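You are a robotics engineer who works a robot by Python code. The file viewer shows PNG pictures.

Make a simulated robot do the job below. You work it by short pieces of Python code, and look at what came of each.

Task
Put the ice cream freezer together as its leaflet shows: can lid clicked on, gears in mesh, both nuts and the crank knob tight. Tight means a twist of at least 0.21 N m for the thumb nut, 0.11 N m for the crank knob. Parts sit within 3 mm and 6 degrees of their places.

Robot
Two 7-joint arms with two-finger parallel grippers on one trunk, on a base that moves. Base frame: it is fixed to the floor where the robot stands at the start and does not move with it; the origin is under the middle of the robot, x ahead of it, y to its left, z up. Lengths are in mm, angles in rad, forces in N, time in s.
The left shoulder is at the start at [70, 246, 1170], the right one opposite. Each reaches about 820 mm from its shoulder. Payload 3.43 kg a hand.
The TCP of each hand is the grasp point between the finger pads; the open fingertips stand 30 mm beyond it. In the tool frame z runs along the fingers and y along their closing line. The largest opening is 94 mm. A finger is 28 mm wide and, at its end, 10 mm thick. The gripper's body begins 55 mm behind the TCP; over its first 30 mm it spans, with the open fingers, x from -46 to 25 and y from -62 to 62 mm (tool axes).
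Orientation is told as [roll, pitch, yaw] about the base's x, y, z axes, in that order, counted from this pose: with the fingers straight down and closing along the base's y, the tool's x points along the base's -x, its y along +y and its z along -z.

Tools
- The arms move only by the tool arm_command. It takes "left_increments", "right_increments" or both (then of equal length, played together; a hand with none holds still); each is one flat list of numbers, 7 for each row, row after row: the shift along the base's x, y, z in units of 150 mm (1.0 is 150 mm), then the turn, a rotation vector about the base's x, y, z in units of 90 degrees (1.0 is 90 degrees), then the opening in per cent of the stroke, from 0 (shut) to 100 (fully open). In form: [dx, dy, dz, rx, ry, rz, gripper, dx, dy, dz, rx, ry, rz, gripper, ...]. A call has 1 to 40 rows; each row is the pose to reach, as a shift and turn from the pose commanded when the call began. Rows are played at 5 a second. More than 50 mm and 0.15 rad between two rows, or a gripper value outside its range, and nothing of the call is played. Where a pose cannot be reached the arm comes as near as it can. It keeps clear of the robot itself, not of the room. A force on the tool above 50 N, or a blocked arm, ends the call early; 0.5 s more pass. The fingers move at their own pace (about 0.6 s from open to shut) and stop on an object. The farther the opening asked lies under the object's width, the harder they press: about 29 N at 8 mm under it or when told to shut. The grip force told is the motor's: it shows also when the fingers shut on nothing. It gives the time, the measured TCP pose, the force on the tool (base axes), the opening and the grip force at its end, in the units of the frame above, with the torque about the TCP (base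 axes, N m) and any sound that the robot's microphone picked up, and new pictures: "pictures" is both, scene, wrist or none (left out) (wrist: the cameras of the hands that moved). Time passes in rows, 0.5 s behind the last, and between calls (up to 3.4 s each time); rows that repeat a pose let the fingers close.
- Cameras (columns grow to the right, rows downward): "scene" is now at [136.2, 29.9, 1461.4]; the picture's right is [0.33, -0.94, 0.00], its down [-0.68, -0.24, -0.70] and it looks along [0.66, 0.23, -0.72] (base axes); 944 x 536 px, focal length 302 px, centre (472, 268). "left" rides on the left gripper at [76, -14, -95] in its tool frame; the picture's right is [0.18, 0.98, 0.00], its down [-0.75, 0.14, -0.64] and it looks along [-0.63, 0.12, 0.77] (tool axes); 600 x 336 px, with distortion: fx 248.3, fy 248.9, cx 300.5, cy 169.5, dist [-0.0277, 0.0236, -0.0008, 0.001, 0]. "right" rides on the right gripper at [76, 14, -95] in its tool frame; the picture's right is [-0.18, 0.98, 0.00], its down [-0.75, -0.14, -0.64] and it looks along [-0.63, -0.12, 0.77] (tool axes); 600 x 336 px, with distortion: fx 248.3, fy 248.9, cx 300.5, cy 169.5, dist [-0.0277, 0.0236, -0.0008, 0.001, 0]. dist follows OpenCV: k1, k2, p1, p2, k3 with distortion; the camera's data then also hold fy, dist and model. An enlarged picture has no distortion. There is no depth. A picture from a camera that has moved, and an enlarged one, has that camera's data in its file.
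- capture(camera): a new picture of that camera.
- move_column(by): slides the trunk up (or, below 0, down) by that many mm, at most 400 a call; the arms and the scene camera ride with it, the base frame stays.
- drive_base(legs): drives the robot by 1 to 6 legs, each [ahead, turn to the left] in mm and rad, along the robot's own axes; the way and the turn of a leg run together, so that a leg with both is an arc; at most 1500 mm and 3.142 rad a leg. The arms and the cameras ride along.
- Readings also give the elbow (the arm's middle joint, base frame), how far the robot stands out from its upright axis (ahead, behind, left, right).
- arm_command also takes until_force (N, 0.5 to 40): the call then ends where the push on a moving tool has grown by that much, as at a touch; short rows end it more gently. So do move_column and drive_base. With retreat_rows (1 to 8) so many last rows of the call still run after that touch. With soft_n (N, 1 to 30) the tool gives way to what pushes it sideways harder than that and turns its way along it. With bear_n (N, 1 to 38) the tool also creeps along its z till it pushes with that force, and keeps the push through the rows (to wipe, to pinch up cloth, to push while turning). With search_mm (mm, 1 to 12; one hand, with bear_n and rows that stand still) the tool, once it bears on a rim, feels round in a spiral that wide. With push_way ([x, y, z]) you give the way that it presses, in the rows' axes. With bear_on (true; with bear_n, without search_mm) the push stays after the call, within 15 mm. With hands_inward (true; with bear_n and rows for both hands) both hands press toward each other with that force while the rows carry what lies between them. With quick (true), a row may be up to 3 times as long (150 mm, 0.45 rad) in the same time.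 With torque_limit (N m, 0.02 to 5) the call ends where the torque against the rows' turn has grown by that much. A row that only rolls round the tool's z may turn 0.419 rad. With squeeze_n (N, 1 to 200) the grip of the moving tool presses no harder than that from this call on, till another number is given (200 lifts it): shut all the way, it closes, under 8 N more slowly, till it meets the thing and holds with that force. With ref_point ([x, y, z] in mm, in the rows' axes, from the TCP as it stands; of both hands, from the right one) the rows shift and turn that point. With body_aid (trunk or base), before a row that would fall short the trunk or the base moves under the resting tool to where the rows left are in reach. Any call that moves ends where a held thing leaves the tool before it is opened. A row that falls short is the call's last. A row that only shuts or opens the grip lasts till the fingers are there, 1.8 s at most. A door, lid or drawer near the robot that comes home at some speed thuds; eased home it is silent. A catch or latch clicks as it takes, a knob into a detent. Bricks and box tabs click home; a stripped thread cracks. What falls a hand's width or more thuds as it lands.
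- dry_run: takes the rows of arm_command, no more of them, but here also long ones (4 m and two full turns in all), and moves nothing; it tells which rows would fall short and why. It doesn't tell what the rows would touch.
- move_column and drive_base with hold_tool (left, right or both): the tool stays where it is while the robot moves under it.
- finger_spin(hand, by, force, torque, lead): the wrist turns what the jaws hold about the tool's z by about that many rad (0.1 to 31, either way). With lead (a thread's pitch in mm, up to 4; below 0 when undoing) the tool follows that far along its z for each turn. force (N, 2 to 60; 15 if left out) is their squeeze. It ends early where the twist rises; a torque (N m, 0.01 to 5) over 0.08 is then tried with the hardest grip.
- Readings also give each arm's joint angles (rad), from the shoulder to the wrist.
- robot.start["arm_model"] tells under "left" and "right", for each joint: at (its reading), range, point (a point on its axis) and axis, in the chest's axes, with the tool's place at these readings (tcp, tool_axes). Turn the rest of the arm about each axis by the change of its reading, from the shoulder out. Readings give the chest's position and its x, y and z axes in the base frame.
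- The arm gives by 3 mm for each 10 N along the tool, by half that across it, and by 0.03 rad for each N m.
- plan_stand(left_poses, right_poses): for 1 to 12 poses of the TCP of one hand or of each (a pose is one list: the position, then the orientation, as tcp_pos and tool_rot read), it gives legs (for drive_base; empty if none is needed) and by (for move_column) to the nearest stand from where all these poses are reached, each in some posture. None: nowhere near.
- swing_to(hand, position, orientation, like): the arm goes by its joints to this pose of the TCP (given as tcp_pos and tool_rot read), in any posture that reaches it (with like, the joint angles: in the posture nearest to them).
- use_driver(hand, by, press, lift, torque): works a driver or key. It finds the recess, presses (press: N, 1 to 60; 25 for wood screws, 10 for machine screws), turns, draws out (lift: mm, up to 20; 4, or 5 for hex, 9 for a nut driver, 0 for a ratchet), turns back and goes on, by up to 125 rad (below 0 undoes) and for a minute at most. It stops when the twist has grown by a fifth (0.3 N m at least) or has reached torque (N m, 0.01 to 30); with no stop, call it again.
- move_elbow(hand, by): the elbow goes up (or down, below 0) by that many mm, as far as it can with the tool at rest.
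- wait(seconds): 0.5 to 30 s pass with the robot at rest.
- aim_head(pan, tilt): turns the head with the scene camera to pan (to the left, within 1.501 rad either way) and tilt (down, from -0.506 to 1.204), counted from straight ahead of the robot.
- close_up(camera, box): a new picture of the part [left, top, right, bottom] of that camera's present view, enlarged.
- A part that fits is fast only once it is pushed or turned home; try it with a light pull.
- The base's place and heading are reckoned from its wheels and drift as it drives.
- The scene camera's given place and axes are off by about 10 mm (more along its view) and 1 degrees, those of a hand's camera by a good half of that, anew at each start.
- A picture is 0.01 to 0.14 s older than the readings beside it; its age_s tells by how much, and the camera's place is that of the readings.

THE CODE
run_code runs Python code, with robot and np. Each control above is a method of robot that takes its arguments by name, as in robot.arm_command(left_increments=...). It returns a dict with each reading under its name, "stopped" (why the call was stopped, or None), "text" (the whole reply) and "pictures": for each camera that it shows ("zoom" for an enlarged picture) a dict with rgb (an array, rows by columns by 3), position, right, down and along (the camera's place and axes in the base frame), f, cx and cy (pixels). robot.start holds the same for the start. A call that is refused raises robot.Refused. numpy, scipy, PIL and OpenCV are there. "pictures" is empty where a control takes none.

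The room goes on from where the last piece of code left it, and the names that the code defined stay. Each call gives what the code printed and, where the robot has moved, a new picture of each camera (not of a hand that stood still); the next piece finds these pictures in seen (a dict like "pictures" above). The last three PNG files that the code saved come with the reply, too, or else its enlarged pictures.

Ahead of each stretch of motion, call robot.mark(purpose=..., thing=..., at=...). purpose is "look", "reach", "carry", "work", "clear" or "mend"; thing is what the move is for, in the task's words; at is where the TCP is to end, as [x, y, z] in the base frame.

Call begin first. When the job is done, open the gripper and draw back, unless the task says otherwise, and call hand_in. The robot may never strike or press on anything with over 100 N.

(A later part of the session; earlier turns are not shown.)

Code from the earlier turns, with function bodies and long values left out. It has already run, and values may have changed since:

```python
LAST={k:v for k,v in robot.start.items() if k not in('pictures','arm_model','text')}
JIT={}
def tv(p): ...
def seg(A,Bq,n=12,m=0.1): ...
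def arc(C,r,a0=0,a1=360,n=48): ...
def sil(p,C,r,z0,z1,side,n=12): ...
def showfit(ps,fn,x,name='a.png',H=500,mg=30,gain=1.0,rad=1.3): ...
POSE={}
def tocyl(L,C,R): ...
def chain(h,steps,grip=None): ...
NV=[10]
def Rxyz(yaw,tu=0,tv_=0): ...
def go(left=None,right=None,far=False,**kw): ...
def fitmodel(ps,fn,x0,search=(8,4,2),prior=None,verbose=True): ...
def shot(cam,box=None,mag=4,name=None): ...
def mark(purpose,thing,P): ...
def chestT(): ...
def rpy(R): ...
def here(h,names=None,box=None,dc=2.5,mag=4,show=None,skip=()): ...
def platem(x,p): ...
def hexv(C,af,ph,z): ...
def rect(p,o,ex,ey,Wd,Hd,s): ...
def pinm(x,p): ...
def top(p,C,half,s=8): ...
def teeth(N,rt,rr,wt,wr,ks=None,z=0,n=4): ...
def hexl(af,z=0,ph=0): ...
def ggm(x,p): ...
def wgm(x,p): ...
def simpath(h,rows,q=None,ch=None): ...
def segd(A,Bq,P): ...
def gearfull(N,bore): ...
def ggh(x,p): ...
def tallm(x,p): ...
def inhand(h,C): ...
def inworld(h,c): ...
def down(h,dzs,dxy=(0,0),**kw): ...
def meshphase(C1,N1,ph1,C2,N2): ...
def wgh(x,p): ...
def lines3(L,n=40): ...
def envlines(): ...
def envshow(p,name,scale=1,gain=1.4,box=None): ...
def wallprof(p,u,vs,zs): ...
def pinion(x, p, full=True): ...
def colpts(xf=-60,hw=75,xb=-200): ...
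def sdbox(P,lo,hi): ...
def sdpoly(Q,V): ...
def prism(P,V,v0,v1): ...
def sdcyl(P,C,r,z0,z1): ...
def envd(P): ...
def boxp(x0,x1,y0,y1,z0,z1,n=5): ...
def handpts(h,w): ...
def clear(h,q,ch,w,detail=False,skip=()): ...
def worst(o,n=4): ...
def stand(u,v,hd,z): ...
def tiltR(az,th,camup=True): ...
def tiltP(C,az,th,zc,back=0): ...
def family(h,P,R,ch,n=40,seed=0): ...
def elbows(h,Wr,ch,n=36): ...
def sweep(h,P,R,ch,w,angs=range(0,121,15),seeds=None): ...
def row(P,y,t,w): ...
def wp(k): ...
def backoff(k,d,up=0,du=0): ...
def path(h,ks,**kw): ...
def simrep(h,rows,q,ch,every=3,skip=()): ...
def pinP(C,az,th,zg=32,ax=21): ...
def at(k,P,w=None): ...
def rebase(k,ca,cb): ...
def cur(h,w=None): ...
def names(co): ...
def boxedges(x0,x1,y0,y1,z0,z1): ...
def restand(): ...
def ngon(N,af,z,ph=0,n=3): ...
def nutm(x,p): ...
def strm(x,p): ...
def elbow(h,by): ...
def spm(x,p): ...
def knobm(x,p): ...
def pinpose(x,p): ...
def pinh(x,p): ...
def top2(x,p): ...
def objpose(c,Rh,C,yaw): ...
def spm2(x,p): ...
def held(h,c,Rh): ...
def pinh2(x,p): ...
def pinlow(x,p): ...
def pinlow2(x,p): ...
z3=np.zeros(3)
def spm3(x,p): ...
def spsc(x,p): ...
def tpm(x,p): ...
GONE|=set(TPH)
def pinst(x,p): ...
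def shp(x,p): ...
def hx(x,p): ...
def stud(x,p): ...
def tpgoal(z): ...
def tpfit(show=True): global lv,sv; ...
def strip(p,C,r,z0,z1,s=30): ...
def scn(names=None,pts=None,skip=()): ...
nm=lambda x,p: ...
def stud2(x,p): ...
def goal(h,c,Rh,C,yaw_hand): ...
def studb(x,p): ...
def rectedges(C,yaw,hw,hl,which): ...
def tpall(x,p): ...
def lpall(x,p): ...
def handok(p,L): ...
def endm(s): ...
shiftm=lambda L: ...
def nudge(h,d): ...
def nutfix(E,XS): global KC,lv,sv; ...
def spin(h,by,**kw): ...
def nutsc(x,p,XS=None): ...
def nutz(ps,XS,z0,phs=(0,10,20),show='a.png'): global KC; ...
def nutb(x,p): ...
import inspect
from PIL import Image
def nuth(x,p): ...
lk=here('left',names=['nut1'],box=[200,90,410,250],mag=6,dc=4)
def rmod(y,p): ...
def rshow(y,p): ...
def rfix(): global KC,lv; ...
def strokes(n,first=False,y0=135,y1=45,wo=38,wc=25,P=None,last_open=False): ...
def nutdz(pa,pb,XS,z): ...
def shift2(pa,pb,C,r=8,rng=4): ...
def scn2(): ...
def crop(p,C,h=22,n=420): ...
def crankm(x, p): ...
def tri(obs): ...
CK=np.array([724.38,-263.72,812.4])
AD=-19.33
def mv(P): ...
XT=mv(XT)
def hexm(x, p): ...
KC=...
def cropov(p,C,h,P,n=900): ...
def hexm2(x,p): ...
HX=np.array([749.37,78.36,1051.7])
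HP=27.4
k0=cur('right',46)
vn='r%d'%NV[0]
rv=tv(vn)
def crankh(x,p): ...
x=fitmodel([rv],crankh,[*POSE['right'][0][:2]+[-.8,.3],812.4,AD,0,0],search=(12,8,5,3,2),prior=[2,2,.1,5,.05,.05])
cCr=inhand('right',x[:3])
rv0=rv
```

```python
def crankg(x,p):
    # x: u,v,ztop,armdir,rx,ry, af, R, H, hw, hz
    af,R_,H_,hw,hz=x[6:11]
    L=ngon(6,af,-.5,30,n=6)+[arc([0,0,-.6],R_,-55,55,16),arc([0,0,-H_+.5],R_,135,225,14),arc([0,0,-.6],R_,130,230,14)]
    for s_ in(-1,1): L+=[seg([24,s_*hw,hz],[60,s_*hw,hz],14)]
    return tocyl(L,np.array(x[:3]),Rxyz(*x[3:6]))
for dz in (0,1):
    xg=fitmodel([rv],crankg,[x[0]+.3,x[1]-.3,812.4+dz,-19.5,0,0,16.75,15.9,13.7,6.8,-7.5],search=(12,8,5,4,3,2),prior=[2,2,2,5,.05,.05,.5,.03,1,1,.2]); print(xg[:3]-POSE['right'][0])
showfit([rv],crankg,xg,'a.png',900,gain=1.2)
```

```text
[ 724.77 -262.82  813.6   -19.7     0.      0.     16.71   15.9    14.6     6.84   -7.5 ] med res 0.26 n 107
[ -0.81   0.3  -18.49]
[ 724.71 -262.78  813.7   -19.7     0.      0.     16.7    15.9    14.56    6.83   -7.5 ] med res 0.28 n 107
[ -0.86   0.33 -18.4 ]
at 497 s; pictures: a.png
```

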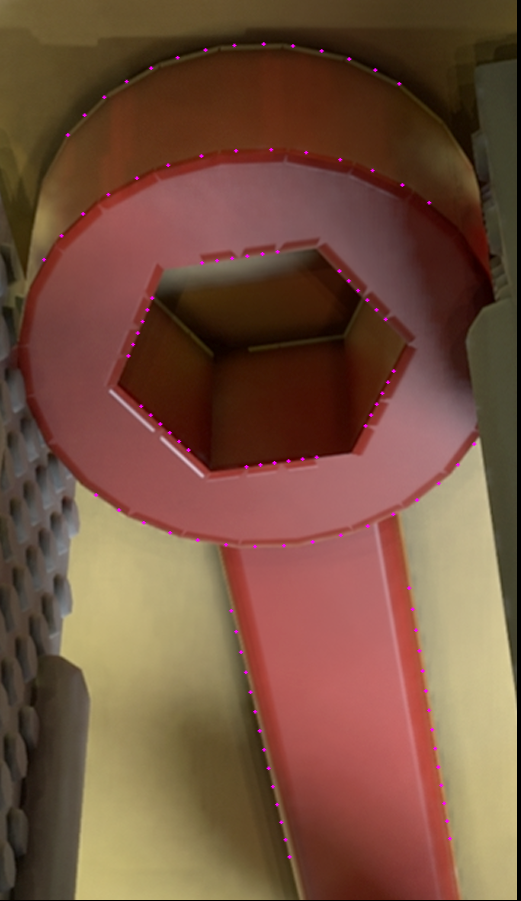

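```python
xg=fitmodel([rv],crankg,[xg[0]+.4,xg[1]-.15,812.9,-19.7,0,0,16.8,16,14,6.87,-7.5],search=(4,3,2),prior=[2,2,2,5,.05,.05,.5,.005,1,1,.2]); print(xg[:3]-POSE['right'][0])
GC=xg[6:].copy(); crankh=lambda x,p: crankg(np.r_[x[:6],GC],p)
cCr=inhand('right',xg[:3]); RCr=POSE['right'][1].T@Rxyz(*xg[3:6]); print(cCr)
GONE.add('crank') if isinstance(GONE,set) else GONE.append('crank')
kP=objpose(cCr,RCr,[HX[0],HX[1],1060.4+5+14],HP-90); print(kP)
kG=cur('right',0)
rc=path('right',[kG,at(kG,kG[:3]+[0,0,30]),row([740,-175,920],-28,z3,0),row([742,-115,1105],-45,z3,0),at(kP,kP[:3]+[0,-12,22]),kP])
print(len(rc)); simrep('right',rc,np.array(LAST['right_joint angles']),chestT(),3)
mark('carry','crank',kP[:3])
r=go(right=rc,far=True)
```

```text
[ 725.11 -263.    813.06  -19.69    0.      0.     16.79   16.     14.62    6.87   -7.51] med res 0.27 n 107
[ -0.47   0.11 -19.03]
[ 0.52 -0.08 19.03]
[ 749.63   77.96 1098.43  -61.91   -0.06   -0.14    0.      0.  ]
15
0 [ 726. -260.  845.  -19.] elb [ 774. -484. 1280.] q [ 1.92  0.68  0.45  2.41  0.76  0.93 -1.15] err 0 [(('tips', 'board'), 95.4), (('fing', 'board'), 98.2), (('body', 'table'), 101.1)]
3 [ 738. -186.  917.  -27.] elb [ 784. -449. 1311.] q [ 2.    0.57  0.76  2.42  1.09  1.09 -1.1 ] err 0 [(('tips', 'board'), 114.8), (('fing', 'board'), 121.8), (('tips', 'strutL'), 126.1)]
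6 [ 741. -141. 1024.  -38.] elb [ 767. -445. 1355.] q [ 2.15  0.56  1.07  2.4   1.43  1.31 -1.1 ] err 0 [(('cam', 'bridge'), 119.6), (('body', 'bridge'), 120.8), (('body', 'studs'), 133.3)]
9 [ 744.  -75. 1108.  -49.] elb [ 763. -397. 1390.] q [ 2.23  0.39  1.3   2.19  1.66  1.49 -1.01] err 0 [(('body', 'bridge'), 138.9), (('body', 'pin'), 145.7), (('tips', 'tub'), 147.7)]
12 [ 749.   42. 1116.  -60.] elb [ 769. -283. 1387.] q [ 2.18  0.    1.36  1.78  1.7   1.52 -0.84] err 0 [(('tips', 'tub'), 106.4), (('body', 'pin'), 110.8), (('fing', 'tub'), 126.4)]
14 [ 750.   78. 1098.  -62.] elb [ 767. -246. 1373.] q [ 2.14 -0.13  1.34  1.64  1.7   1.51 -0.8 ] err 0 [(('tips', 'tub'), 88.4), (('body', 'pin'), 93.6), (('fing', 'tub'), 108.4)]
right: P[ 746.89   77.78 1099.41] yaw -62.00 tilt[0.21 0.18] w 31.4 gf 29.1 F[-0.2  -0.24 -1.  ] T[0.05 0.05 0.  ] q[ 2.15 -0.12  1.34  1.66  1.71  1.5  -0.79] elb[ 766. -248. 1377.]
t 500.7 chest z 1226.3 stopped: 
  lag right [-2.75 -0.18  0.98] miss [-2.75 -0.18  0.98]
at 501 s; pictures: scene, right
```

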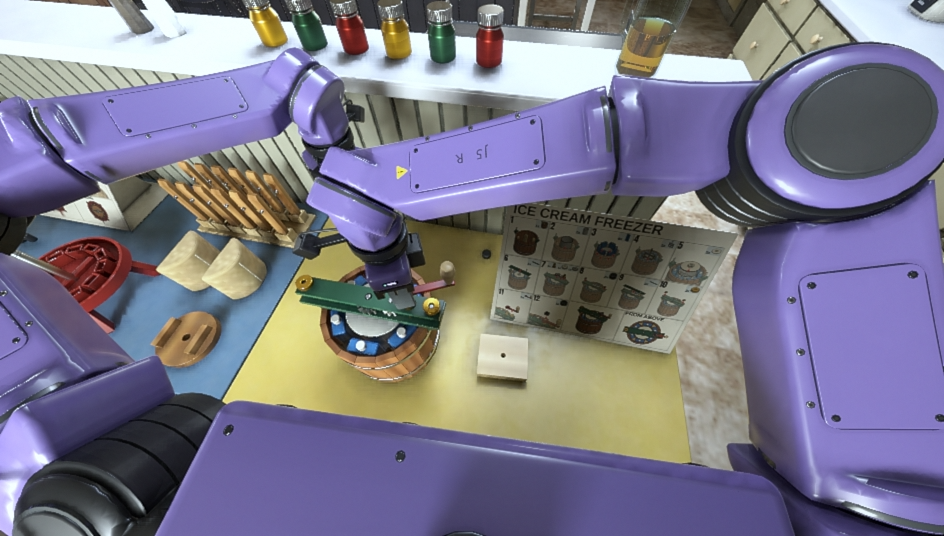

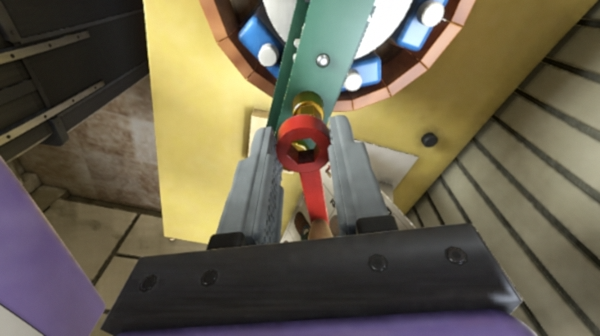

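```python
rv=here('right')
xh=fitmodel([rv],crankh,held('right',cCr,RCr),search=(6,4,3,2),prior=[1,1,.3,2,1,1]); print('in-hand change',xh-held('right',cCr,RCr))
def pmod(y,p):
    L=tocyl([seg([s_*XT[4],-55,0],[s_*XT[4],5,0],20) for s_ in(-1,1)]+[seg([-XT[4],-55,-8],[-XT[4],5,-8],14)],XT[:3],Rxyz(XT[3]))
    e=p['position'][:2]-HX[:2]; ea=np.degrees(np.arctan2(e[1],e[0])); C=np.r_[HX[:2],0]
    L+=[sil(p,C,11,1022,1034,s_) for s_ in(-1,1)]+[arc(C+[0,0,1037.8],10.95,ea-70,ea+70,14)]
    return [(a-y,t) for a,t in L]
y=fitmodel([rv],pmod,[0,0,0],search=(6,4,3,2),prior=[2,2,1])
def pshow(y,p):
    Eb=ngon(6,15.9,1038.3,HP,n=5)
    return pmod(y,p)+[(a+np.r_[HX[:2],0]-y,t) for a,t in Eb[:3]]
showfit([rv],pshow,y,'a.png',900,gain=1.0); showfit([rv],crankh,xh,'b.png',700,gain=1.0)
print('hub off hex',xh[:2]+y[:2]-HX[:2],'bottom z',xh[2]+y[2]-14.3,'yaw off',xh[3]-(HP-90))
```

```text
r238 shift [0.55 0.36 0.91] rot deg [ 0.03 -0.06 -0.11] stand [0.64 0.34] -0.24 med 0.48 []
  used ['rim1', 'rim2', 'rim3', 'rim4', 'rim15', 'rim16'] dropped []
right true TCP [ 746.98   77.15 1100.33] yaw -62.10 [0.25 0.14]
[ 746.72   77.38 1081.33  -62.75    0.74    0.99] med res 0.48 n 107
in-hand change [ 0.09 -0.27  0.02  0.04  0.44  0.71]
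[-0.15 -0.19 -0.31] med res 0.45 n 77
hub off hex [-2.8  -1.18] bottom z 1066.7243700737258 yaw off -0.14883216180181336
at 501 s; pictures: a.png, b.png
```

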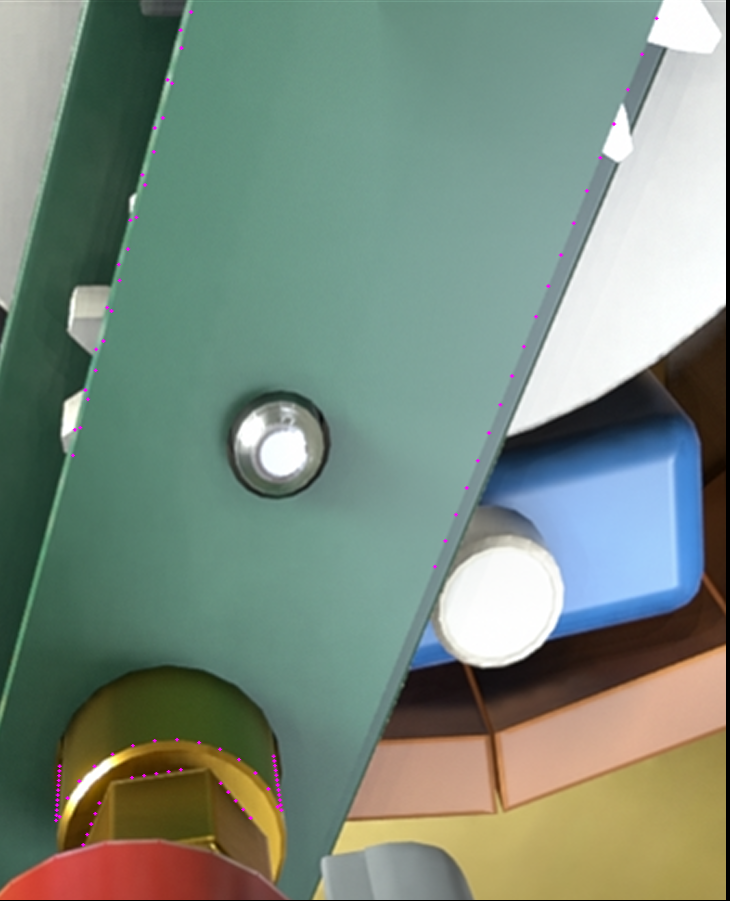

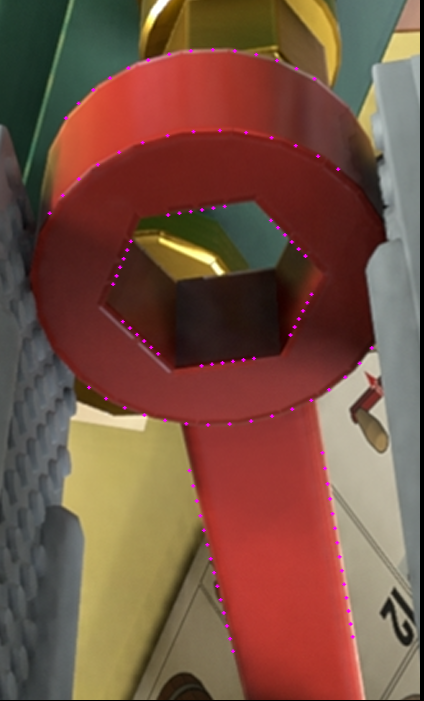

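```python
z=shot('right',[220,50,400,230],6,'tmp')
a=rv0['rgb'][300:1080,380:720]; b=z['rgb'][300:1080,380:720]
g=lambda im: np.clip(im.astype(float)*1.5,0,255).astype(np.uint8)
im=np.hstack([g(a),g(b)]); 
for yy in range(0,780,60): im[yy,::4]=(0,255,255)
Image.fromarray(im).save('a.png')
```

```text
at 501 s; pictures: a.png
```

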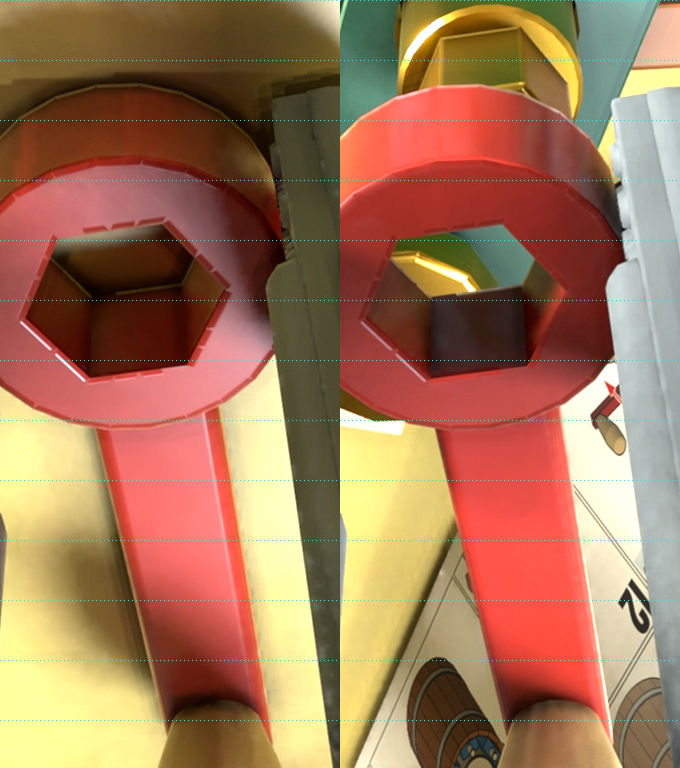

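```python
nudge('right',y)
kA=objpose(cCr,RCr,[HX[0],HX[1],1063+14],HP-90); kB=objpose(cCr,RCr,[HX[0],HX[1],1054+14],HP-90)
mark('carry','crank',kB[:3]-[0,0,15.8])
r=go(right=np.array([kA,(kA+kB)/2,kB]),until_force=4)
def pmod(y,p):
    L=tocyl([seg([s_*XT[4],-55,0],[s_*XT[4],-5,0],20) for s_ in(-1,1)],XT[:3],Rxyz(XT[3]))
    e=p['position'][:2]-HX[:2]; ea=np.degrees(np.arctan2(e[1],e[0])); C=np.r_[HX[:2],0]
    L+=[sil(p,C,11,1022,1034,s_) for s_ in(-1,1)]+[arc(C+[0,0,1037.8],10.95,ea-60,ea+60,14)]
    return [(a-y,t) for a,t in L]
def cfix():
    global rv
    rv=here('right'); y=fitmodel([rv],pmod,[0,0,0],search=(6,4,3,2),prior=[2,2,1]); nudge('right',y); xh=held('right',cCr,RCr)
    showfit([rv],pshow,y,'a.png',900,gain=1.0); print('hub off hex',xh[:2]-HX[:2],'bottom z',xh[2]-14.2,'yaw off',xh[3]-(HP-90),'tilt',xh[4:]); return xh
xh=cfix()
```

```text
right: P[ 751.87   79.31 1087.63] yaw -62.05 tilt[-0.4   0.06] w 31.4 gf 29.0 F[-0.42 -0.8  -1.  ] T[0.01 0.01 0.  ] q[ 2.13 -0.14  1.32  1.64  1.7   1.48 -0.78] elb[ 769. -241. 1371.]
t 501.8 chest z 1226.3 stopped: 
  lag right [-0.51  1.17  1.58] miss [2.23 1.35 0.6 ]
r239 shift [-0.92 -0.5   0.61] rot deg [ 0.01  0.01 -0.11] stand [0.64 0.34] -0.24 med 0.5 []
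  used ['rim2', 'rim3', 'rim4', 'rim15', 'rim16'] dropped []
right true TCP [ 750.83   79.03 1088.01] yaw -62.16 [-0.4   0.06]
[-0.31 -0.41 -0.1 ] med res 0.33 n 74
hub off hex [0.82 0.54] bottom z 1054.678457739035 yaw off -0.24395763783652313 tilt [-0.34  0.2 ]
at 502 s; pictures: scene, right, a.png
```

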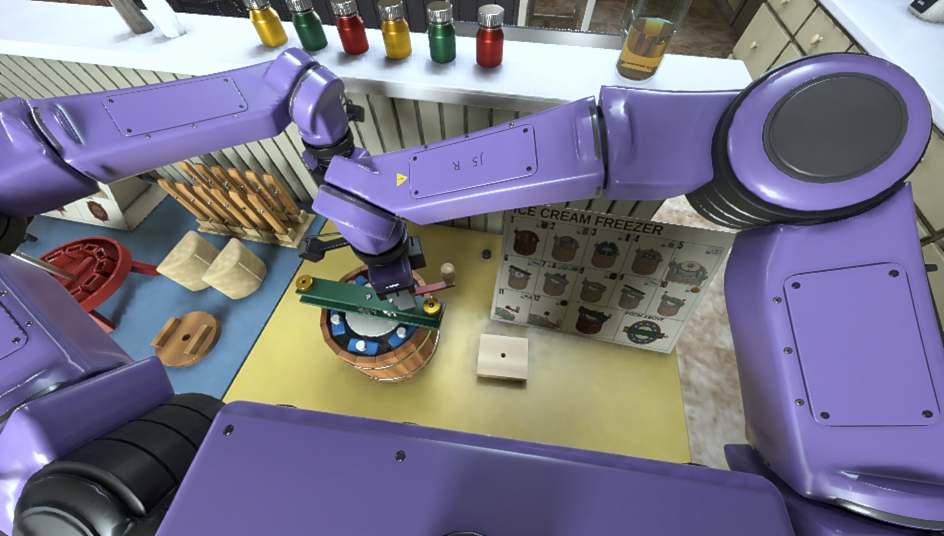

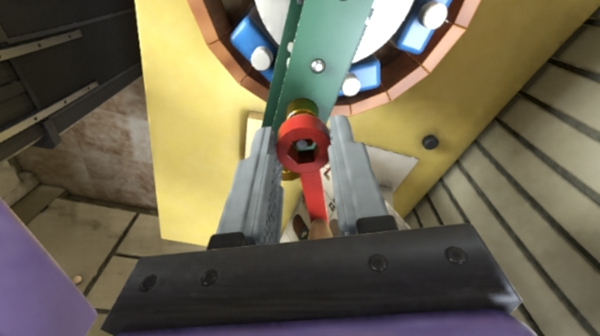

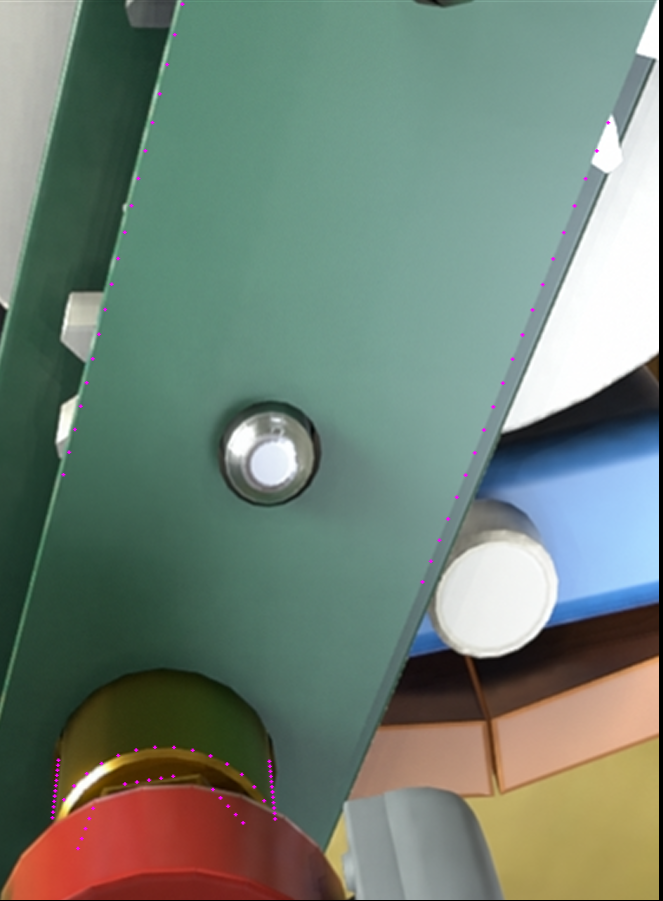

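```python
r=down('right',[.5,1.5,2.5,3.5,4.5,6,8,10,12,14,15.5,16.5,17.5,18.5],dxy=(-.7,-.45),until_force=5)
xh=cfix()
```

```text
right: P[ 748.64   77.39 1085.65] yaw -61.95 tilt[-0.4   0.07] w 31.4 gf 29.0 F[-1.27  0.6   0.6 ] T[ 0.03  0.01 -0.01] q[ 2.13 -0.14  1.32  1.65  1.7   1.48 -0.78] elb[ 768. -242. 1369.]
t 503.6 chest z 1226.2 stopped: stopped in row 7 (right hand): the force on the tool changed by as much as was asked; the commanded pose now l
r240 shift [ 0.67 -0.09  0.65] rot deg [ 0.02 -0.07 -0.22] stand [0.64 0.34] -0.24 med 0.5 []
  used ['rim1', 'rim2', 'rim3', 'rim4', 'rim15', 'rim16'] dropped []
right true TCP [ 750.26   77.77 1085.66] yaw -62.14 [-0.39  0.01]
[-0.19 -0.35 -0.16] med res 0.44 n 71
hub off hex [ 0.38 -0.65] bottom z 1052.2654509710183 yaw off -0.22752307510366876 tilt [-0.33  0.15]
at 504 s; pictures: scene, a.png
```

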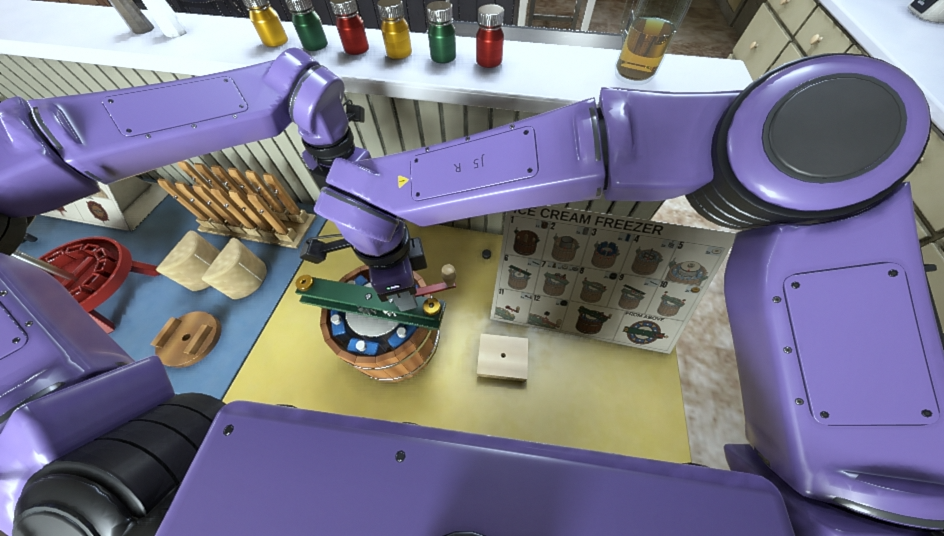

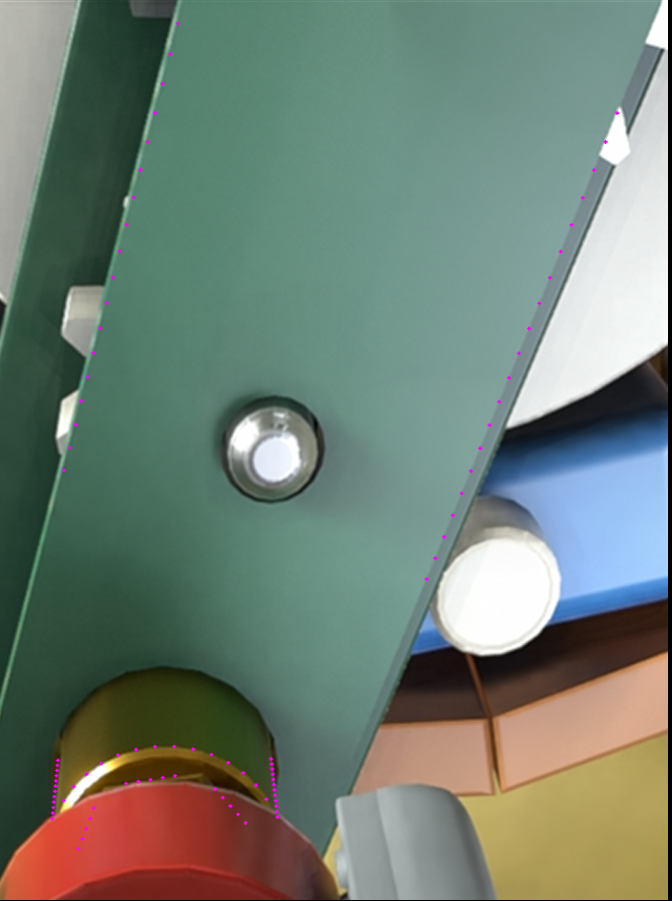

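```python
r=down('right',[-.3,.3,1,2,3.5,5.5,7.5,9.5,11.5,13,14,15,16],dxy=(-.42,.72),until_force=5)
xh=cfix()
```

```text
right: P[ 749.25   77.56 1070.96] yaw -62.00 tilt[-0.15  0.09] w 31.4 gf 29.0 F[-0.01  0.54  1.9 ] T[ 0.1  -0.04  0.01] q[ 2.1  -0.15  1.3   1.66  1.68  1.45 -0.75] elb[ 773. -239. 1362.]
t 506.5 chest z 1226.4 stopped: 
  lag right [-0.39 -0.58  1.46] miss [-0.39 -0.58  1.46]
r241 shift [0.86 0.33 1.31] rot deg [ 0.02 -0.08 -0.15] stand [0.64 0.34] -0.24 med 0.45 []
  used ['rim1', 'rim2', 'rim3', 'rim4', 'rim15', 'rim16'] dropped []
right true TCP [ 749.73   78.51 1071.55] yaw -62.13 [-0.11  0.02]
[ 0.27 -0.79 -1.24] med res 0.52 n 69
hub off hex [ 0.32 -0.25] bottom z 1037.0752326846434 yaw off -0.21390585876488188 tilt [-0.05  0.16]
at 506 s; pictures: scene, right, a.png
```

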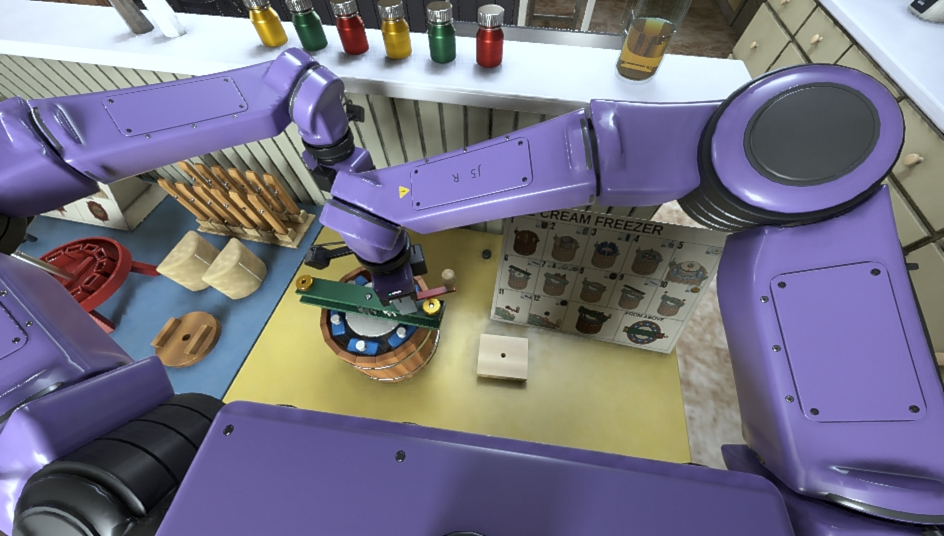

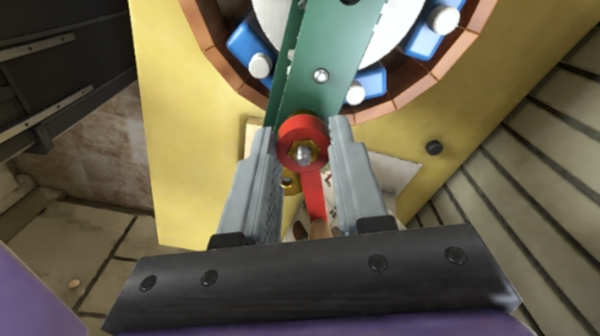

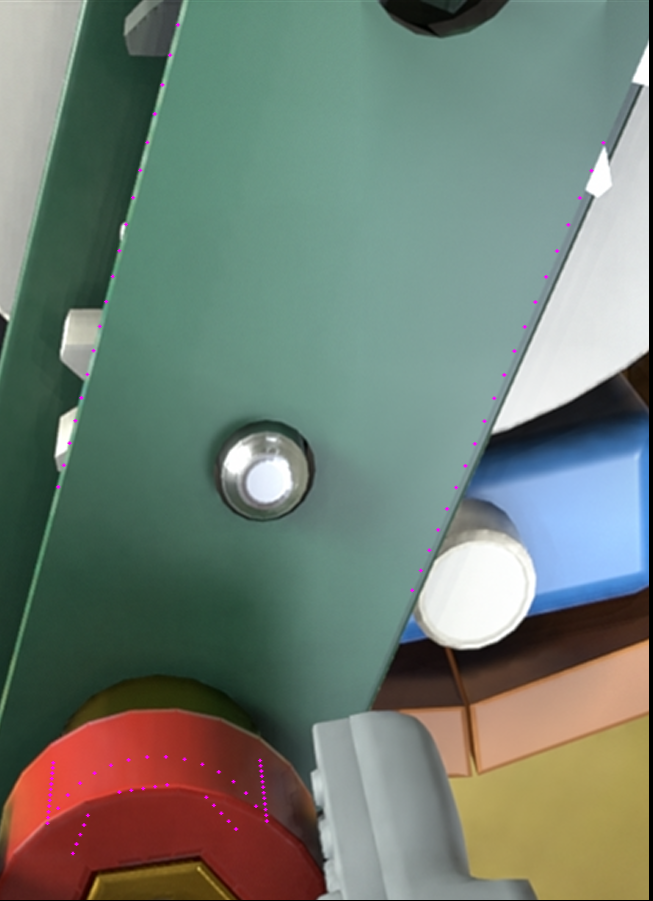

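```python
nudge('right',-np.array([.27,-.79,-1.24])*.7)
g0=scn2()
xh=held('right',cCr,RCr); dy=(-90+.8)-xh[3]; print(dy)
mark('work','crank',POSE['right'][0])
r=go(right=chain('right',[([0,0,.3],9,dy)]),torque_limit=.35)
print(held('right',cCr,RCr))
g1=scn2()
Image.fromarray(np.vstack([np.hstack([crop(p,np.array([735,v_,1005.]),45,600) for v_ in (165,100)]) for p in (g0,g1)])).save('a.png')
```

```text
-26.38609414123512
right: P[ 749.38   78.42 1071.55] yaw -88.08 tilt[-0.26 -0.  ] w 31.4 gf 28.9 F[-0.84 -1.61  4.5 ] T[-0.02  0.02  0.06] q[ 2.11 -0.15  1.29  1.66  1.69  1.45 -0.3 ] elb[ 772. -240. 1362.]
t 508.8 chest z 1226.3 stopped: 
  lag right [-0.84 -0.43  1.54] miss [-0.44  0.15  0.08]
[ 749.28   78.85 1052.52  -88.76   -0.14    0.09]
at 509 s; pictures: scene, right, a.png
```

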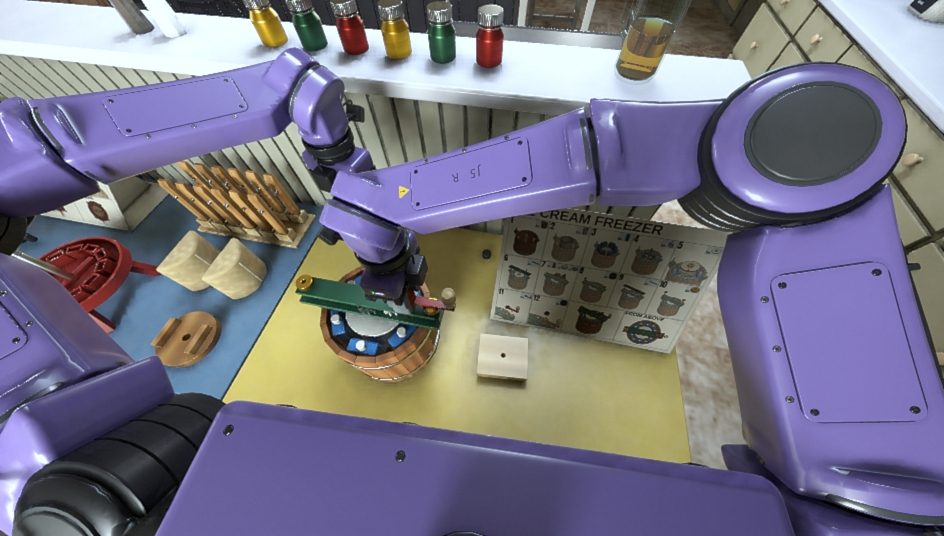

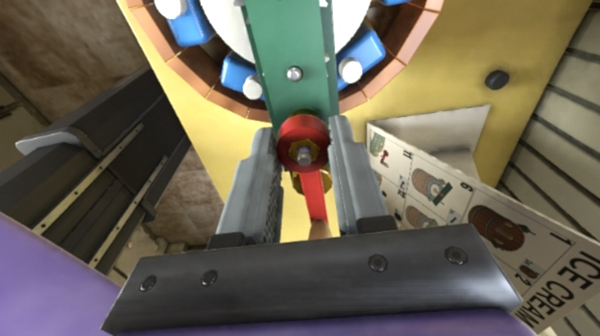

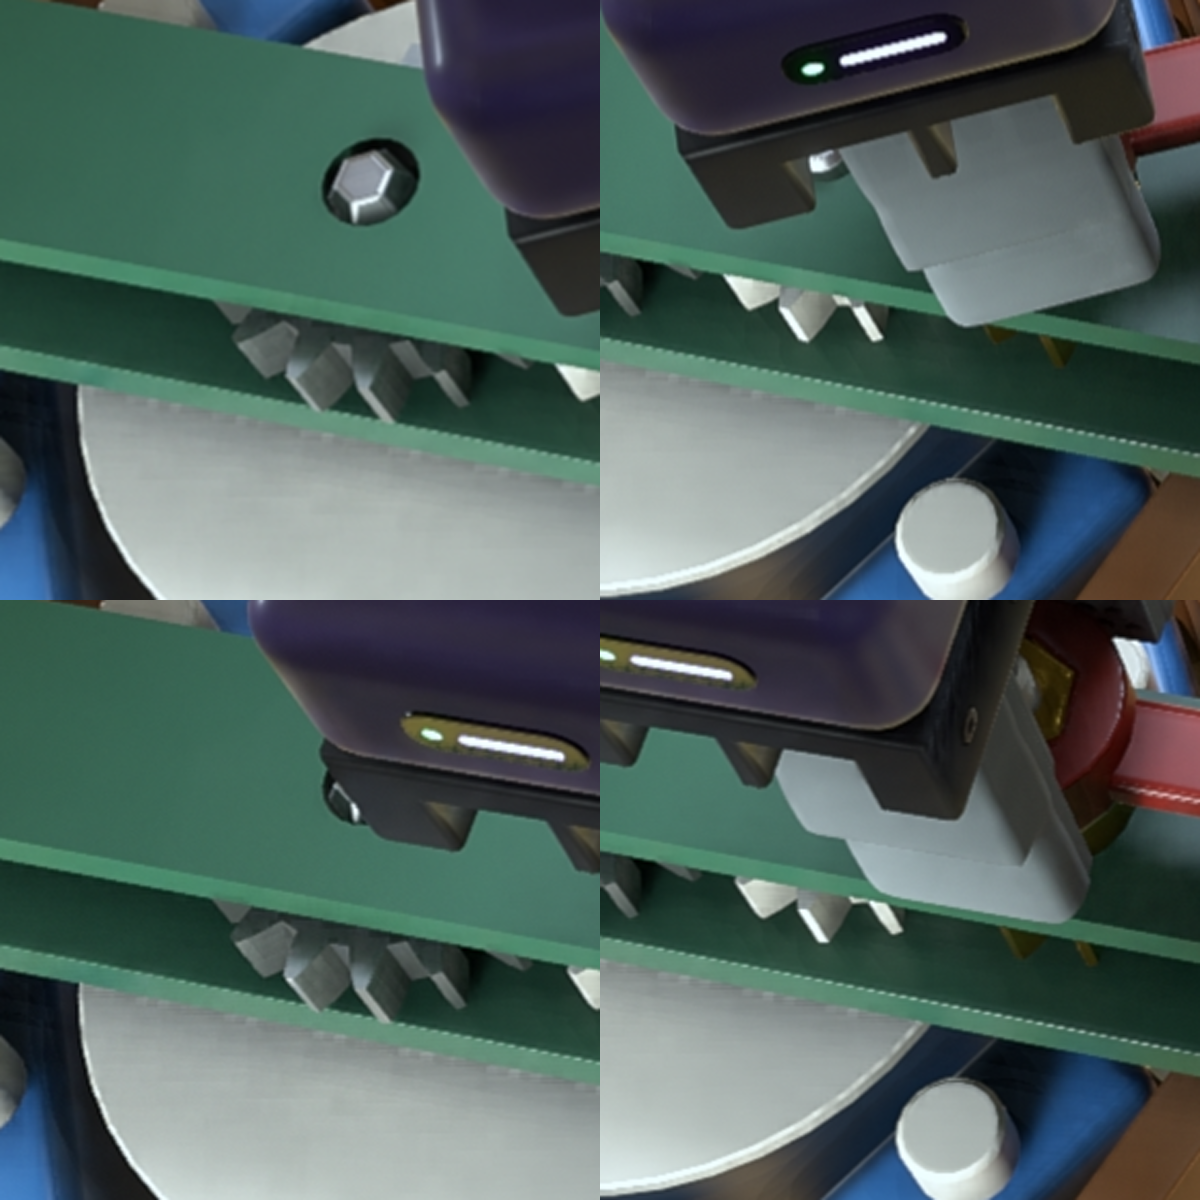

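```python
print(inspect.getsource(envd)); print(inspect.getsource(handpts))
def knobp(x,p):
    # u,v,phase,ztop,rtop,af,z0,z1
    C=np.array([x[0],x[1],0]); e=p['position'][:2]-C[:2]; ea=np.degrees(np.arctan2(e[1],e[0])); key=(id(p),'kp')
    if key not in KC: KC[key]=[k for k in range(12) if abs((x[2]+15+30*k-ea+180)%360-180)<62]
    L=[arc([0,0,x[3]],x[4],0,350,30)]
    for z_ in x[6:8]:
        E=ngon(12,x[5],z_,x[2],n=4); L+=[E[k] for k in KC[key]]
    return [(a+C,t) for a,t in L]
for ph in (0,10,20):
    KC={}; xkn=fitmodel([lk],knobp,[1021.6,-13.1,ph,815.3,9.8,25,799.2,809.5],search=(10,6,4,3,2),prior=[2,2,15,1,1,2,.1,2])
showfit([lk],knobp,xkn,'a.png',600,gain=2.5)
```

```text
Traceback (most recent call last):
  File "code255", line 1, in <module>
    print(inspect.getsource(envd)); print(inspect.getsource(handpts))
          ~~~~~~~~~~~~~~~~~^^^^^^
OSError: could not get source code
at 509 s; pictures: none, as the robot has not moved
```

```python
def knobp(x,p):
    # u,v,phase,ztop,rtop,af,z0,z1
    C=np.array([x[0],x[1],0]); e=p['position'][:2]-C[:2]; ea=np.degrees(np.arctan2(e[1],e[0])); key=(id(p),'kp')
    if key not in KC: KC[key]=[k for k in range(12) if abs((x[2]+15+30*k-ea+180)%360-180)<62]
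    L=[arc([0,0,x[3]],x[4],0,350,30)]
    for z_ in x[6:8]:
        E=ngon(12,x[5],z_,x[2],n=4); L+=[E[k] for k in KC[key]]
    return [(a+C,t) for a,t in L]
for ph in (0,10,20):
    KC={}; xkn=fitmodel([lk],knobp,[1021.6,-13.1,ph,815.3,9.8,25,799.2,809.5],search=(10,6,4,3,2),prior=[2,2,15,1,1,2,.1,2])
showfit([lk],knobp,xkn,'a.png',600,gain=2.5)
print({k:round(float(v[0]),1) for k,v in envd(np.array([[1021.6,-13,1024.]])).items()})
```

```text
[1022.12  -12.66   -3.11  815.18    9.82   24.6   799.2   809.7 ] med res 0.52 n 68
[1022.09  -12.74   17.5   815.12    9.83   24.78  799.2   809.69] med res 0.50 n 61
[1022.13  -12.53   26.58  815.28    9.8    24.29  799.2   809.65] med res 0.46 n 61
{'wall': 90.7, 'counter': 173.3, 'bottles': 217.1, 'board': 59.4, 'strutL': 140.0, 'strutR': 387.1, 'tub': 220.5, 'bridge': 250.1, 'pin': 285.2, 'studs': 274.9, 'table': 225.0, 'foot': 225.3}
at 509 s; pictures: a.png
```

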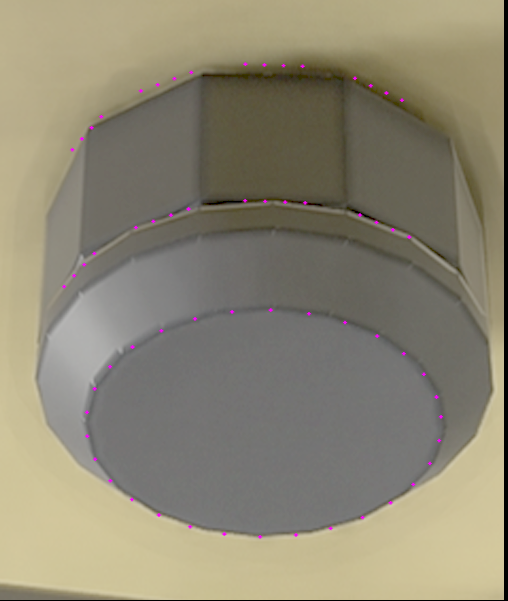

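```python
def knobp(x,p):
    C=np.array([x[0],x[1],0]); e=p['position'][:2]-C[:2]; ea=np.degrees(np.arctan2(e[1],e[0])); key=(id(p),'kp')
    if key not in KC: KC[key]=[k for k in range(10) if abs((x[2]+18+36*k-ea+180)%360-180)<55]
    L=[arc([0,0,x[3]],x[4],0,350,30)]
    for z_ in x[6:8]:
        E=ngon(10,x[5],z_,x[2],n=5); L+=[E[k] for k in KC[key]]
    d=np.radians(x[2]+36*np.array(KC[key]+[(KC[key][-1]+1)])); R_=x[5]/2/np.cos(np.pi/10)
    L+=[seg([R_*np.cos(a),R_*np.sin(a),x[6]+1],[R_*np.cos(a),R_*np.sin(a),x[7]-1],6) for a in d[1:-1]]
    return [(a+C,t) for a,t in L]
for ph in (6,14,22):
    KC={}; xkn=fitmodel([lk],knobp,[1022.1,-12.7,ph,815.2,9.8,24.8,800,809.7],search=(10,6,4,3,2),prior=[2,2,15,.3,1,2,2,2])
KC={}; xkn=fitmodel([lk],knobp,[1022.1,-12.7,xkn[2] if False else 12,815.2,9.8,24.8,800,809.7],search=(10,6,4,3,2),prior=[2,2,15,.3,1,2,2,2])
showfit([lk],knobp,xkn,'a.png',600,gain=2.5)
ql=np.array(LAST['left_joint angles']); ch=chestT(); KN=np.array([1022.0,-12.8])
for yw in (246,282):
    k0=cur('left',42); back=np.array([-np.cos(np.radians(yw)),-np.sin(np.radians(yw))])
    ks=[k0,row([985,85,965],yw-5,z3,42),row([1030,22,885],yw,z3,42),row([*(KN+[5,18]),850],yw,z3,42),row([*KN,840],yw,z3,42),row([*KN,832],yw,z3,42)]
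    rows=path('left',ks,blend=.5); print(yw,len(rows)); simrep('left',rows,ql,ch,1)
```

```text
[1022.08  -12.61    9.02  815.2     9.8    25.5   799.7   810.17] med res 0.33 n 70
[1022.07  -12.6    18.02  815.2     9.8    25.17  799.57  810.09] med res 0.33 n 72
[1022.08  -12.61   18.05  815.2     9.8    25.17  799.57  810.09] med res 0.34 n 72
[1022.07  -12.6    18.02  815.2     9.79   25.18  799.58  810.09] med res 0.30 n 72
246 16
0 [ 894.  203. 1100.  173.] elb [ 621.  395. 1328.] q [2.24 0.97 0.96 1.89 1.39 1.72 0.03] err 0 [(('cam', 'counter'), 42.8), (('cam', 'bottles'), 85.2), (('tips', 'tub'), 94.3)]
1 [ 901.  195. 1090.  177.] elb [ 632.  390. 1326.] q [2.2  0.94 0.97 1.87 1.39 1.69 0.15] err 0 [(('cam', 'counter'), 37.0), (('cam', 'bottles'), 82.1), (('tips', 'tub'), 87.7)]
2 [ 910.  183. 1076.  185.] elb [ 646.  382. 1323.] q [2.15 0.89 0.99 1.84 1.4  1.65 0.31] err 0 [(('cam', 'counter'), 31.1), (('cam', 'bottles'), 80.7), (('tips', 'tub'), 81.1)]
3 [ 919.  170. 1062.  192.] elb [ 660.  373. 1318.] q [2.09 0.84 1.01 1.81 1.4  1.61 0.47] err 0 [(('cam', 'counter'), 30.2), (('tips', 'tub'), 74.7), (('wrist', 'counter'), 81.8)]
4 [ 929.  158. 1048.  199.] elb [ 674.  363. 1313.] q [2.04 0.79 1.02 1.77 1.4  1.58 0.62] err 0 [(('cam', 'counter'), 34.4), (('tips', 'tub'), 68.3), (('wrist', 'counter'), 71.4)]
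5 [ 938.  146. 1035.  206.] elb [ 687.  353. 1307.] q [1.99 0.74 1.04 1.73 1.4  1.55 0.77] err 0 [(('cam', 'counter'), 42.3), (('wrist', 'counter'), 62.2), (('fore', 'counter'), 65.2)]
6 [ 947.  134. 1021.  213.] elb [ 700.  342. 1300.] q [1.94 0.69 1.05 1.68 1.4  1.52 0.91] err 0 [(('cam', 'counter'), 52.6), (('wrist', 'counter'), 52.9), (('fore', 'counter'), 55.9)]
7 [ 957.  122. 1007.  220.] elb [ 712.  330. 1292.] q [1.9  0.64 1.07 1.63 1.39 1.5  1.05] err 0 [(('wrist', 'counter'), 43.7), (('fore', 'counter'), 46.7), (('ring', 'counter'), 54.9)]
8 [966. 109. 993. 227.] elb [ 723.  318. 1283.] q [1.85 0.59 1.08 1.57 1.39 1.48 1.19] err 0 [(('wrist', 'counter'), 35.4), (('fore', 'counter'), 38.4), (('ring', 'counter'), 51.5)]
9 [976.  97. 979. 234.] elb [ 734.  305. 1274.] q [1.8  0.53 1.09 1.51 1.39 1.46 1.32] err 0 [(('wrist', 'counter'), 29.7), (('fore', 'counter'), 32.7), (('ring', 'counter'), 51.0)]
10 [988.  81. 960. 241.] elb [ 746.  287. 1261.] q [1.75 0.46 1.1  1.43 1.38 1.44 1.44] err 0 [(('wrist', 'counter'), 27.9), (('fore', 'counter'), 30.9), (('ring', 'counter'), 55.4)]
11 [1004.   58.  930.  243.] elb [ 761.  256. 1239.] q [1.66 0.35 1.11 1.28 1.39 1.41 1.48] err 0 [(('wrist', 'counter'), 38.4), (('fore', 'counter'), 41.4), (('body', 'wall'), 53.7)]
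12 [1021.   34.  901.  245.] elb [ 771.  221. 1214.] q [1.57 0.22 1.12 1.09 1.4  1.39 1.48] err 0 [(('body', 'wall'), 37.0), (('wrist', 'wall'), 41.8), (('cam', 'wall'), 43.8)]
13 [1028.   13.  866.  246.] elb [ 774.  189. 1187.] q [1.48 0.11 1.12 0.93 1.4  1.36 1.47] err 0 [(('wrist', 'board'), 26.5), (('fore', 'board'), 29.5), (('body', 'wall'), 30.1)]
14 [1024.   -4.  843.  246.] elb [ 773.  171. 1171.] q [1.42 0.05 1.12 0.85 1.4  1.33 1.48] err 0 [(('wrist', 'board'), 15.2), (('fore', 'board'), 18.2), (('ring', 'board'), 32.7)]
15 [1022.  -13.  832.  246.] elb [ 771.  161. 1163.] q [1.39 0.02 1.12 0.81 1.39 1.32 1.48] err 0 [(('wrist', 'board'), 11.5), (('fore', 'board'), 13.3), (('ring', 'board'), 30.4)]
282 21
0 [ 893.  205. 1102.  173.] elb [ 620.  396. 1328.] q [2.25 0.97 0.95 1.89 1.39 1.73 0.03] err 0 [(('cam', 'counter'), 43.9), (('cam', 'bottles'), 86.0), (('tips', 'tub'), 95.6)]
1 [ 897.  199. 1095.  177.] elb [ 626.  392. 1327.] q [2.22 0.95 0.96 1.88 1.39 1.71 0.13] err 0 [(('cam', 'counter'), 40.3), (('cam', 'bottles'), 83.9), (('tips', 'tub'), 91.2)]
2 [ 903.  191. 1086.  185.] elb [ 636.  387. 1325.] q [2.18 0.92 0.98 1.86 1.39 1.68 0.28] err 0 [(('cam', 'counter'), 36.3), (('cam', 'bottles'), 82.8), (('tips', 'tub'), 86.2)]
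3 [ 910.  183. 1077.  192.] elb [ 646.  382. 1322.] q [2.14 0.89 0.99 1.84 1.39 1.65 0.43] err 0 [(('cam', 'counter'), 34.6), (('tips', 'tub'), 81.8), (('cam', 'bottles'), 83.9)]
4 [ 916.  175. 1067.  199.] elb [ 655.  376. 1319.] q [2.11 0.86 1.01 1.82 1.39 1.63 0.58] err 0 [(('cam', 'counter'), 35.7), (('tips', 'tub'), 74.7), (('wrist', 'counter'), 85.7)]
5 [ 922.  167. 1058.  206.] elb [ 664.  370. 1316.] q [2.07 0.83 1.02 1.8  1.39 1.6  0.72] err 0 [(('cam', 'counter'), 39.1), (('tips', 'tub'), 68.4), (('wrist', 'counter'), 78.4)]
6 [ 929.  159. 1049.  213.] elb [ 674.  364. 1312.] q [2.04 0.8  1.03 1.77 1.39 1.58 0.87] err 0 [(('cam', 'counter'), 44.6), (('tips', 'tub'), 63.7), (('wrist', 'counter'), 71.7)]
7 [ 935.  150. 1040.  220.] elb [ 682.  357. 1307.] q [2.   0.76 1.04 1.74 1.39 1.56 1.01] err 0 [(('cam', 'counter'), 51.6), (('tips', 'tub'), 61.1), (('wrist', 'counter'), 65.4)]
8 [ 941.  142. 1030.  227.] elb [ 691.  350. 1303.] q [1.97 0.73 1.05 1.71 1.39 1.55 1.15] err 0 [(('wrist', 'counter'), 59.3), (('cam', 'counter'), 59.6), (('tips', 'tub'), 61.0)]
9 [ 947.  134. 1021.  234.] elb [ 699.  343. 1298.] q [1.93 0.7  1.07 1.68 1.38 1.53 1.29] err 0 [(('wrist', 'counter'), 53.2), (('fore', 'counter'), 56.2), (('ring', 'counter'), 61.1)]
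10 [ 954.  126. 1012.  241.] elb [ 708.  336. 1292.] q [1.9  0.66 1.08 1.65 1.38 1.52 1.42] err 0 [(('wrist', 'counter'), 47.0), (('fore', 'counter'), 50.0), (('ring', 'counter'), 56.8)]
11 [ 960.  118. 1002.  248.] elb [ 715.  328. 1286.] q [1.87 0.63 1.09 1.61 1.37 1.5  1.55] err 0 [(('wrist', 'counter'), 40.9), (('fore', 'counter'), 43.9), (('ring', 'counter'), 53.6)]
12 [966. 110. 993. 256.] elb [ 723.  320. 1280.] q [1.84 0.6  1.1  1.58 1.37 1.49 1.69] err 0 [(('wrist', 'counter'), 35.6), (('fore', 'counter'), 38.6), (('ring', 'counter'), 51.6)]
13 [972. 102. 984. 263.] elb [ 730.  311. 1274.] q [1.81 0.56 1.11 1.54 1.37 1.48 1.82] err 0 [(('wrist', 'counter'), 31.4), (('fore', 'counter'), 34.4), (('ring', 'counter'), 50.9)]
14 [979.  93. 975. 270.] elb [ 736.  302. 1267.] q [1.77 0.53 1.12 1.49 1.36 1.47 1.94] err 0 [(('wrist', 'counter'), 28.6), (('fore', 'counter'), 31.6), (('ring', 'counter'), 51.5)]
15 [987.  82. 961. 277.] elb [ 745.  289. 1257.] q [1.73 0.47 1.13 1.43 1.36 1.46 2.07] err 0 [(('wrist', 'counter'), 27.8), (('fore', 'counter'), 30.8), (('ring', 'counter'), 55.2)]
16 [1004.   58.  931.  279.] elb [ 760.  258. 1235.] q [1.65 0.36 1.14 1.28 1.36 1.43 2.1 ] err 0 [(('wrist', 'counter'), 38.3), (('fore', 'counter'), 41.3), (('body', 'wall'), 55.8)]
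17 [1021.   34.  901.  281.] elb [ 770.  223. 1211.] q [1.56 0.23 1.14 1.09 1.37 1.4  2.1 ] err 0 [(('body', 'wall'), 38.7), (('wrist', 'wall'), 41.9), (('fore', 'wall'), 44.9)]
18 [1028.   13.  866.  282.] elb [ 773.  190. 1185.] q [1.47 0.12 1.14 0.93 1.37 1.37 2.09] err 0 [(('wrist', 'board'), 26.5), (('fore', 'board'), 29.5), (('body', 'wall'), 31.4)]
19 [1024.   -4.  844.  282.] elb [ 772.  172. 1169.] q [1.41 0.05 1.14 0.85 1.37 1.34 2.11] err 0 [(('wrist', 'board'), 15.1), (('fore', 'board'), 18.1), (('ring', 'board'), 32.7)]
20 [1022.  -13.  832.  282.] elb [ 771.  162. 1161.] q [1.38 0.02 1.14 0.81 1.36 1.33 2.11] err 0 [(('wrist', 'board'), 11.5), (('fore', 'board'), 13.4), (('ring', 'board'), 30.4)]
at 509 s; pictures: a.png
```

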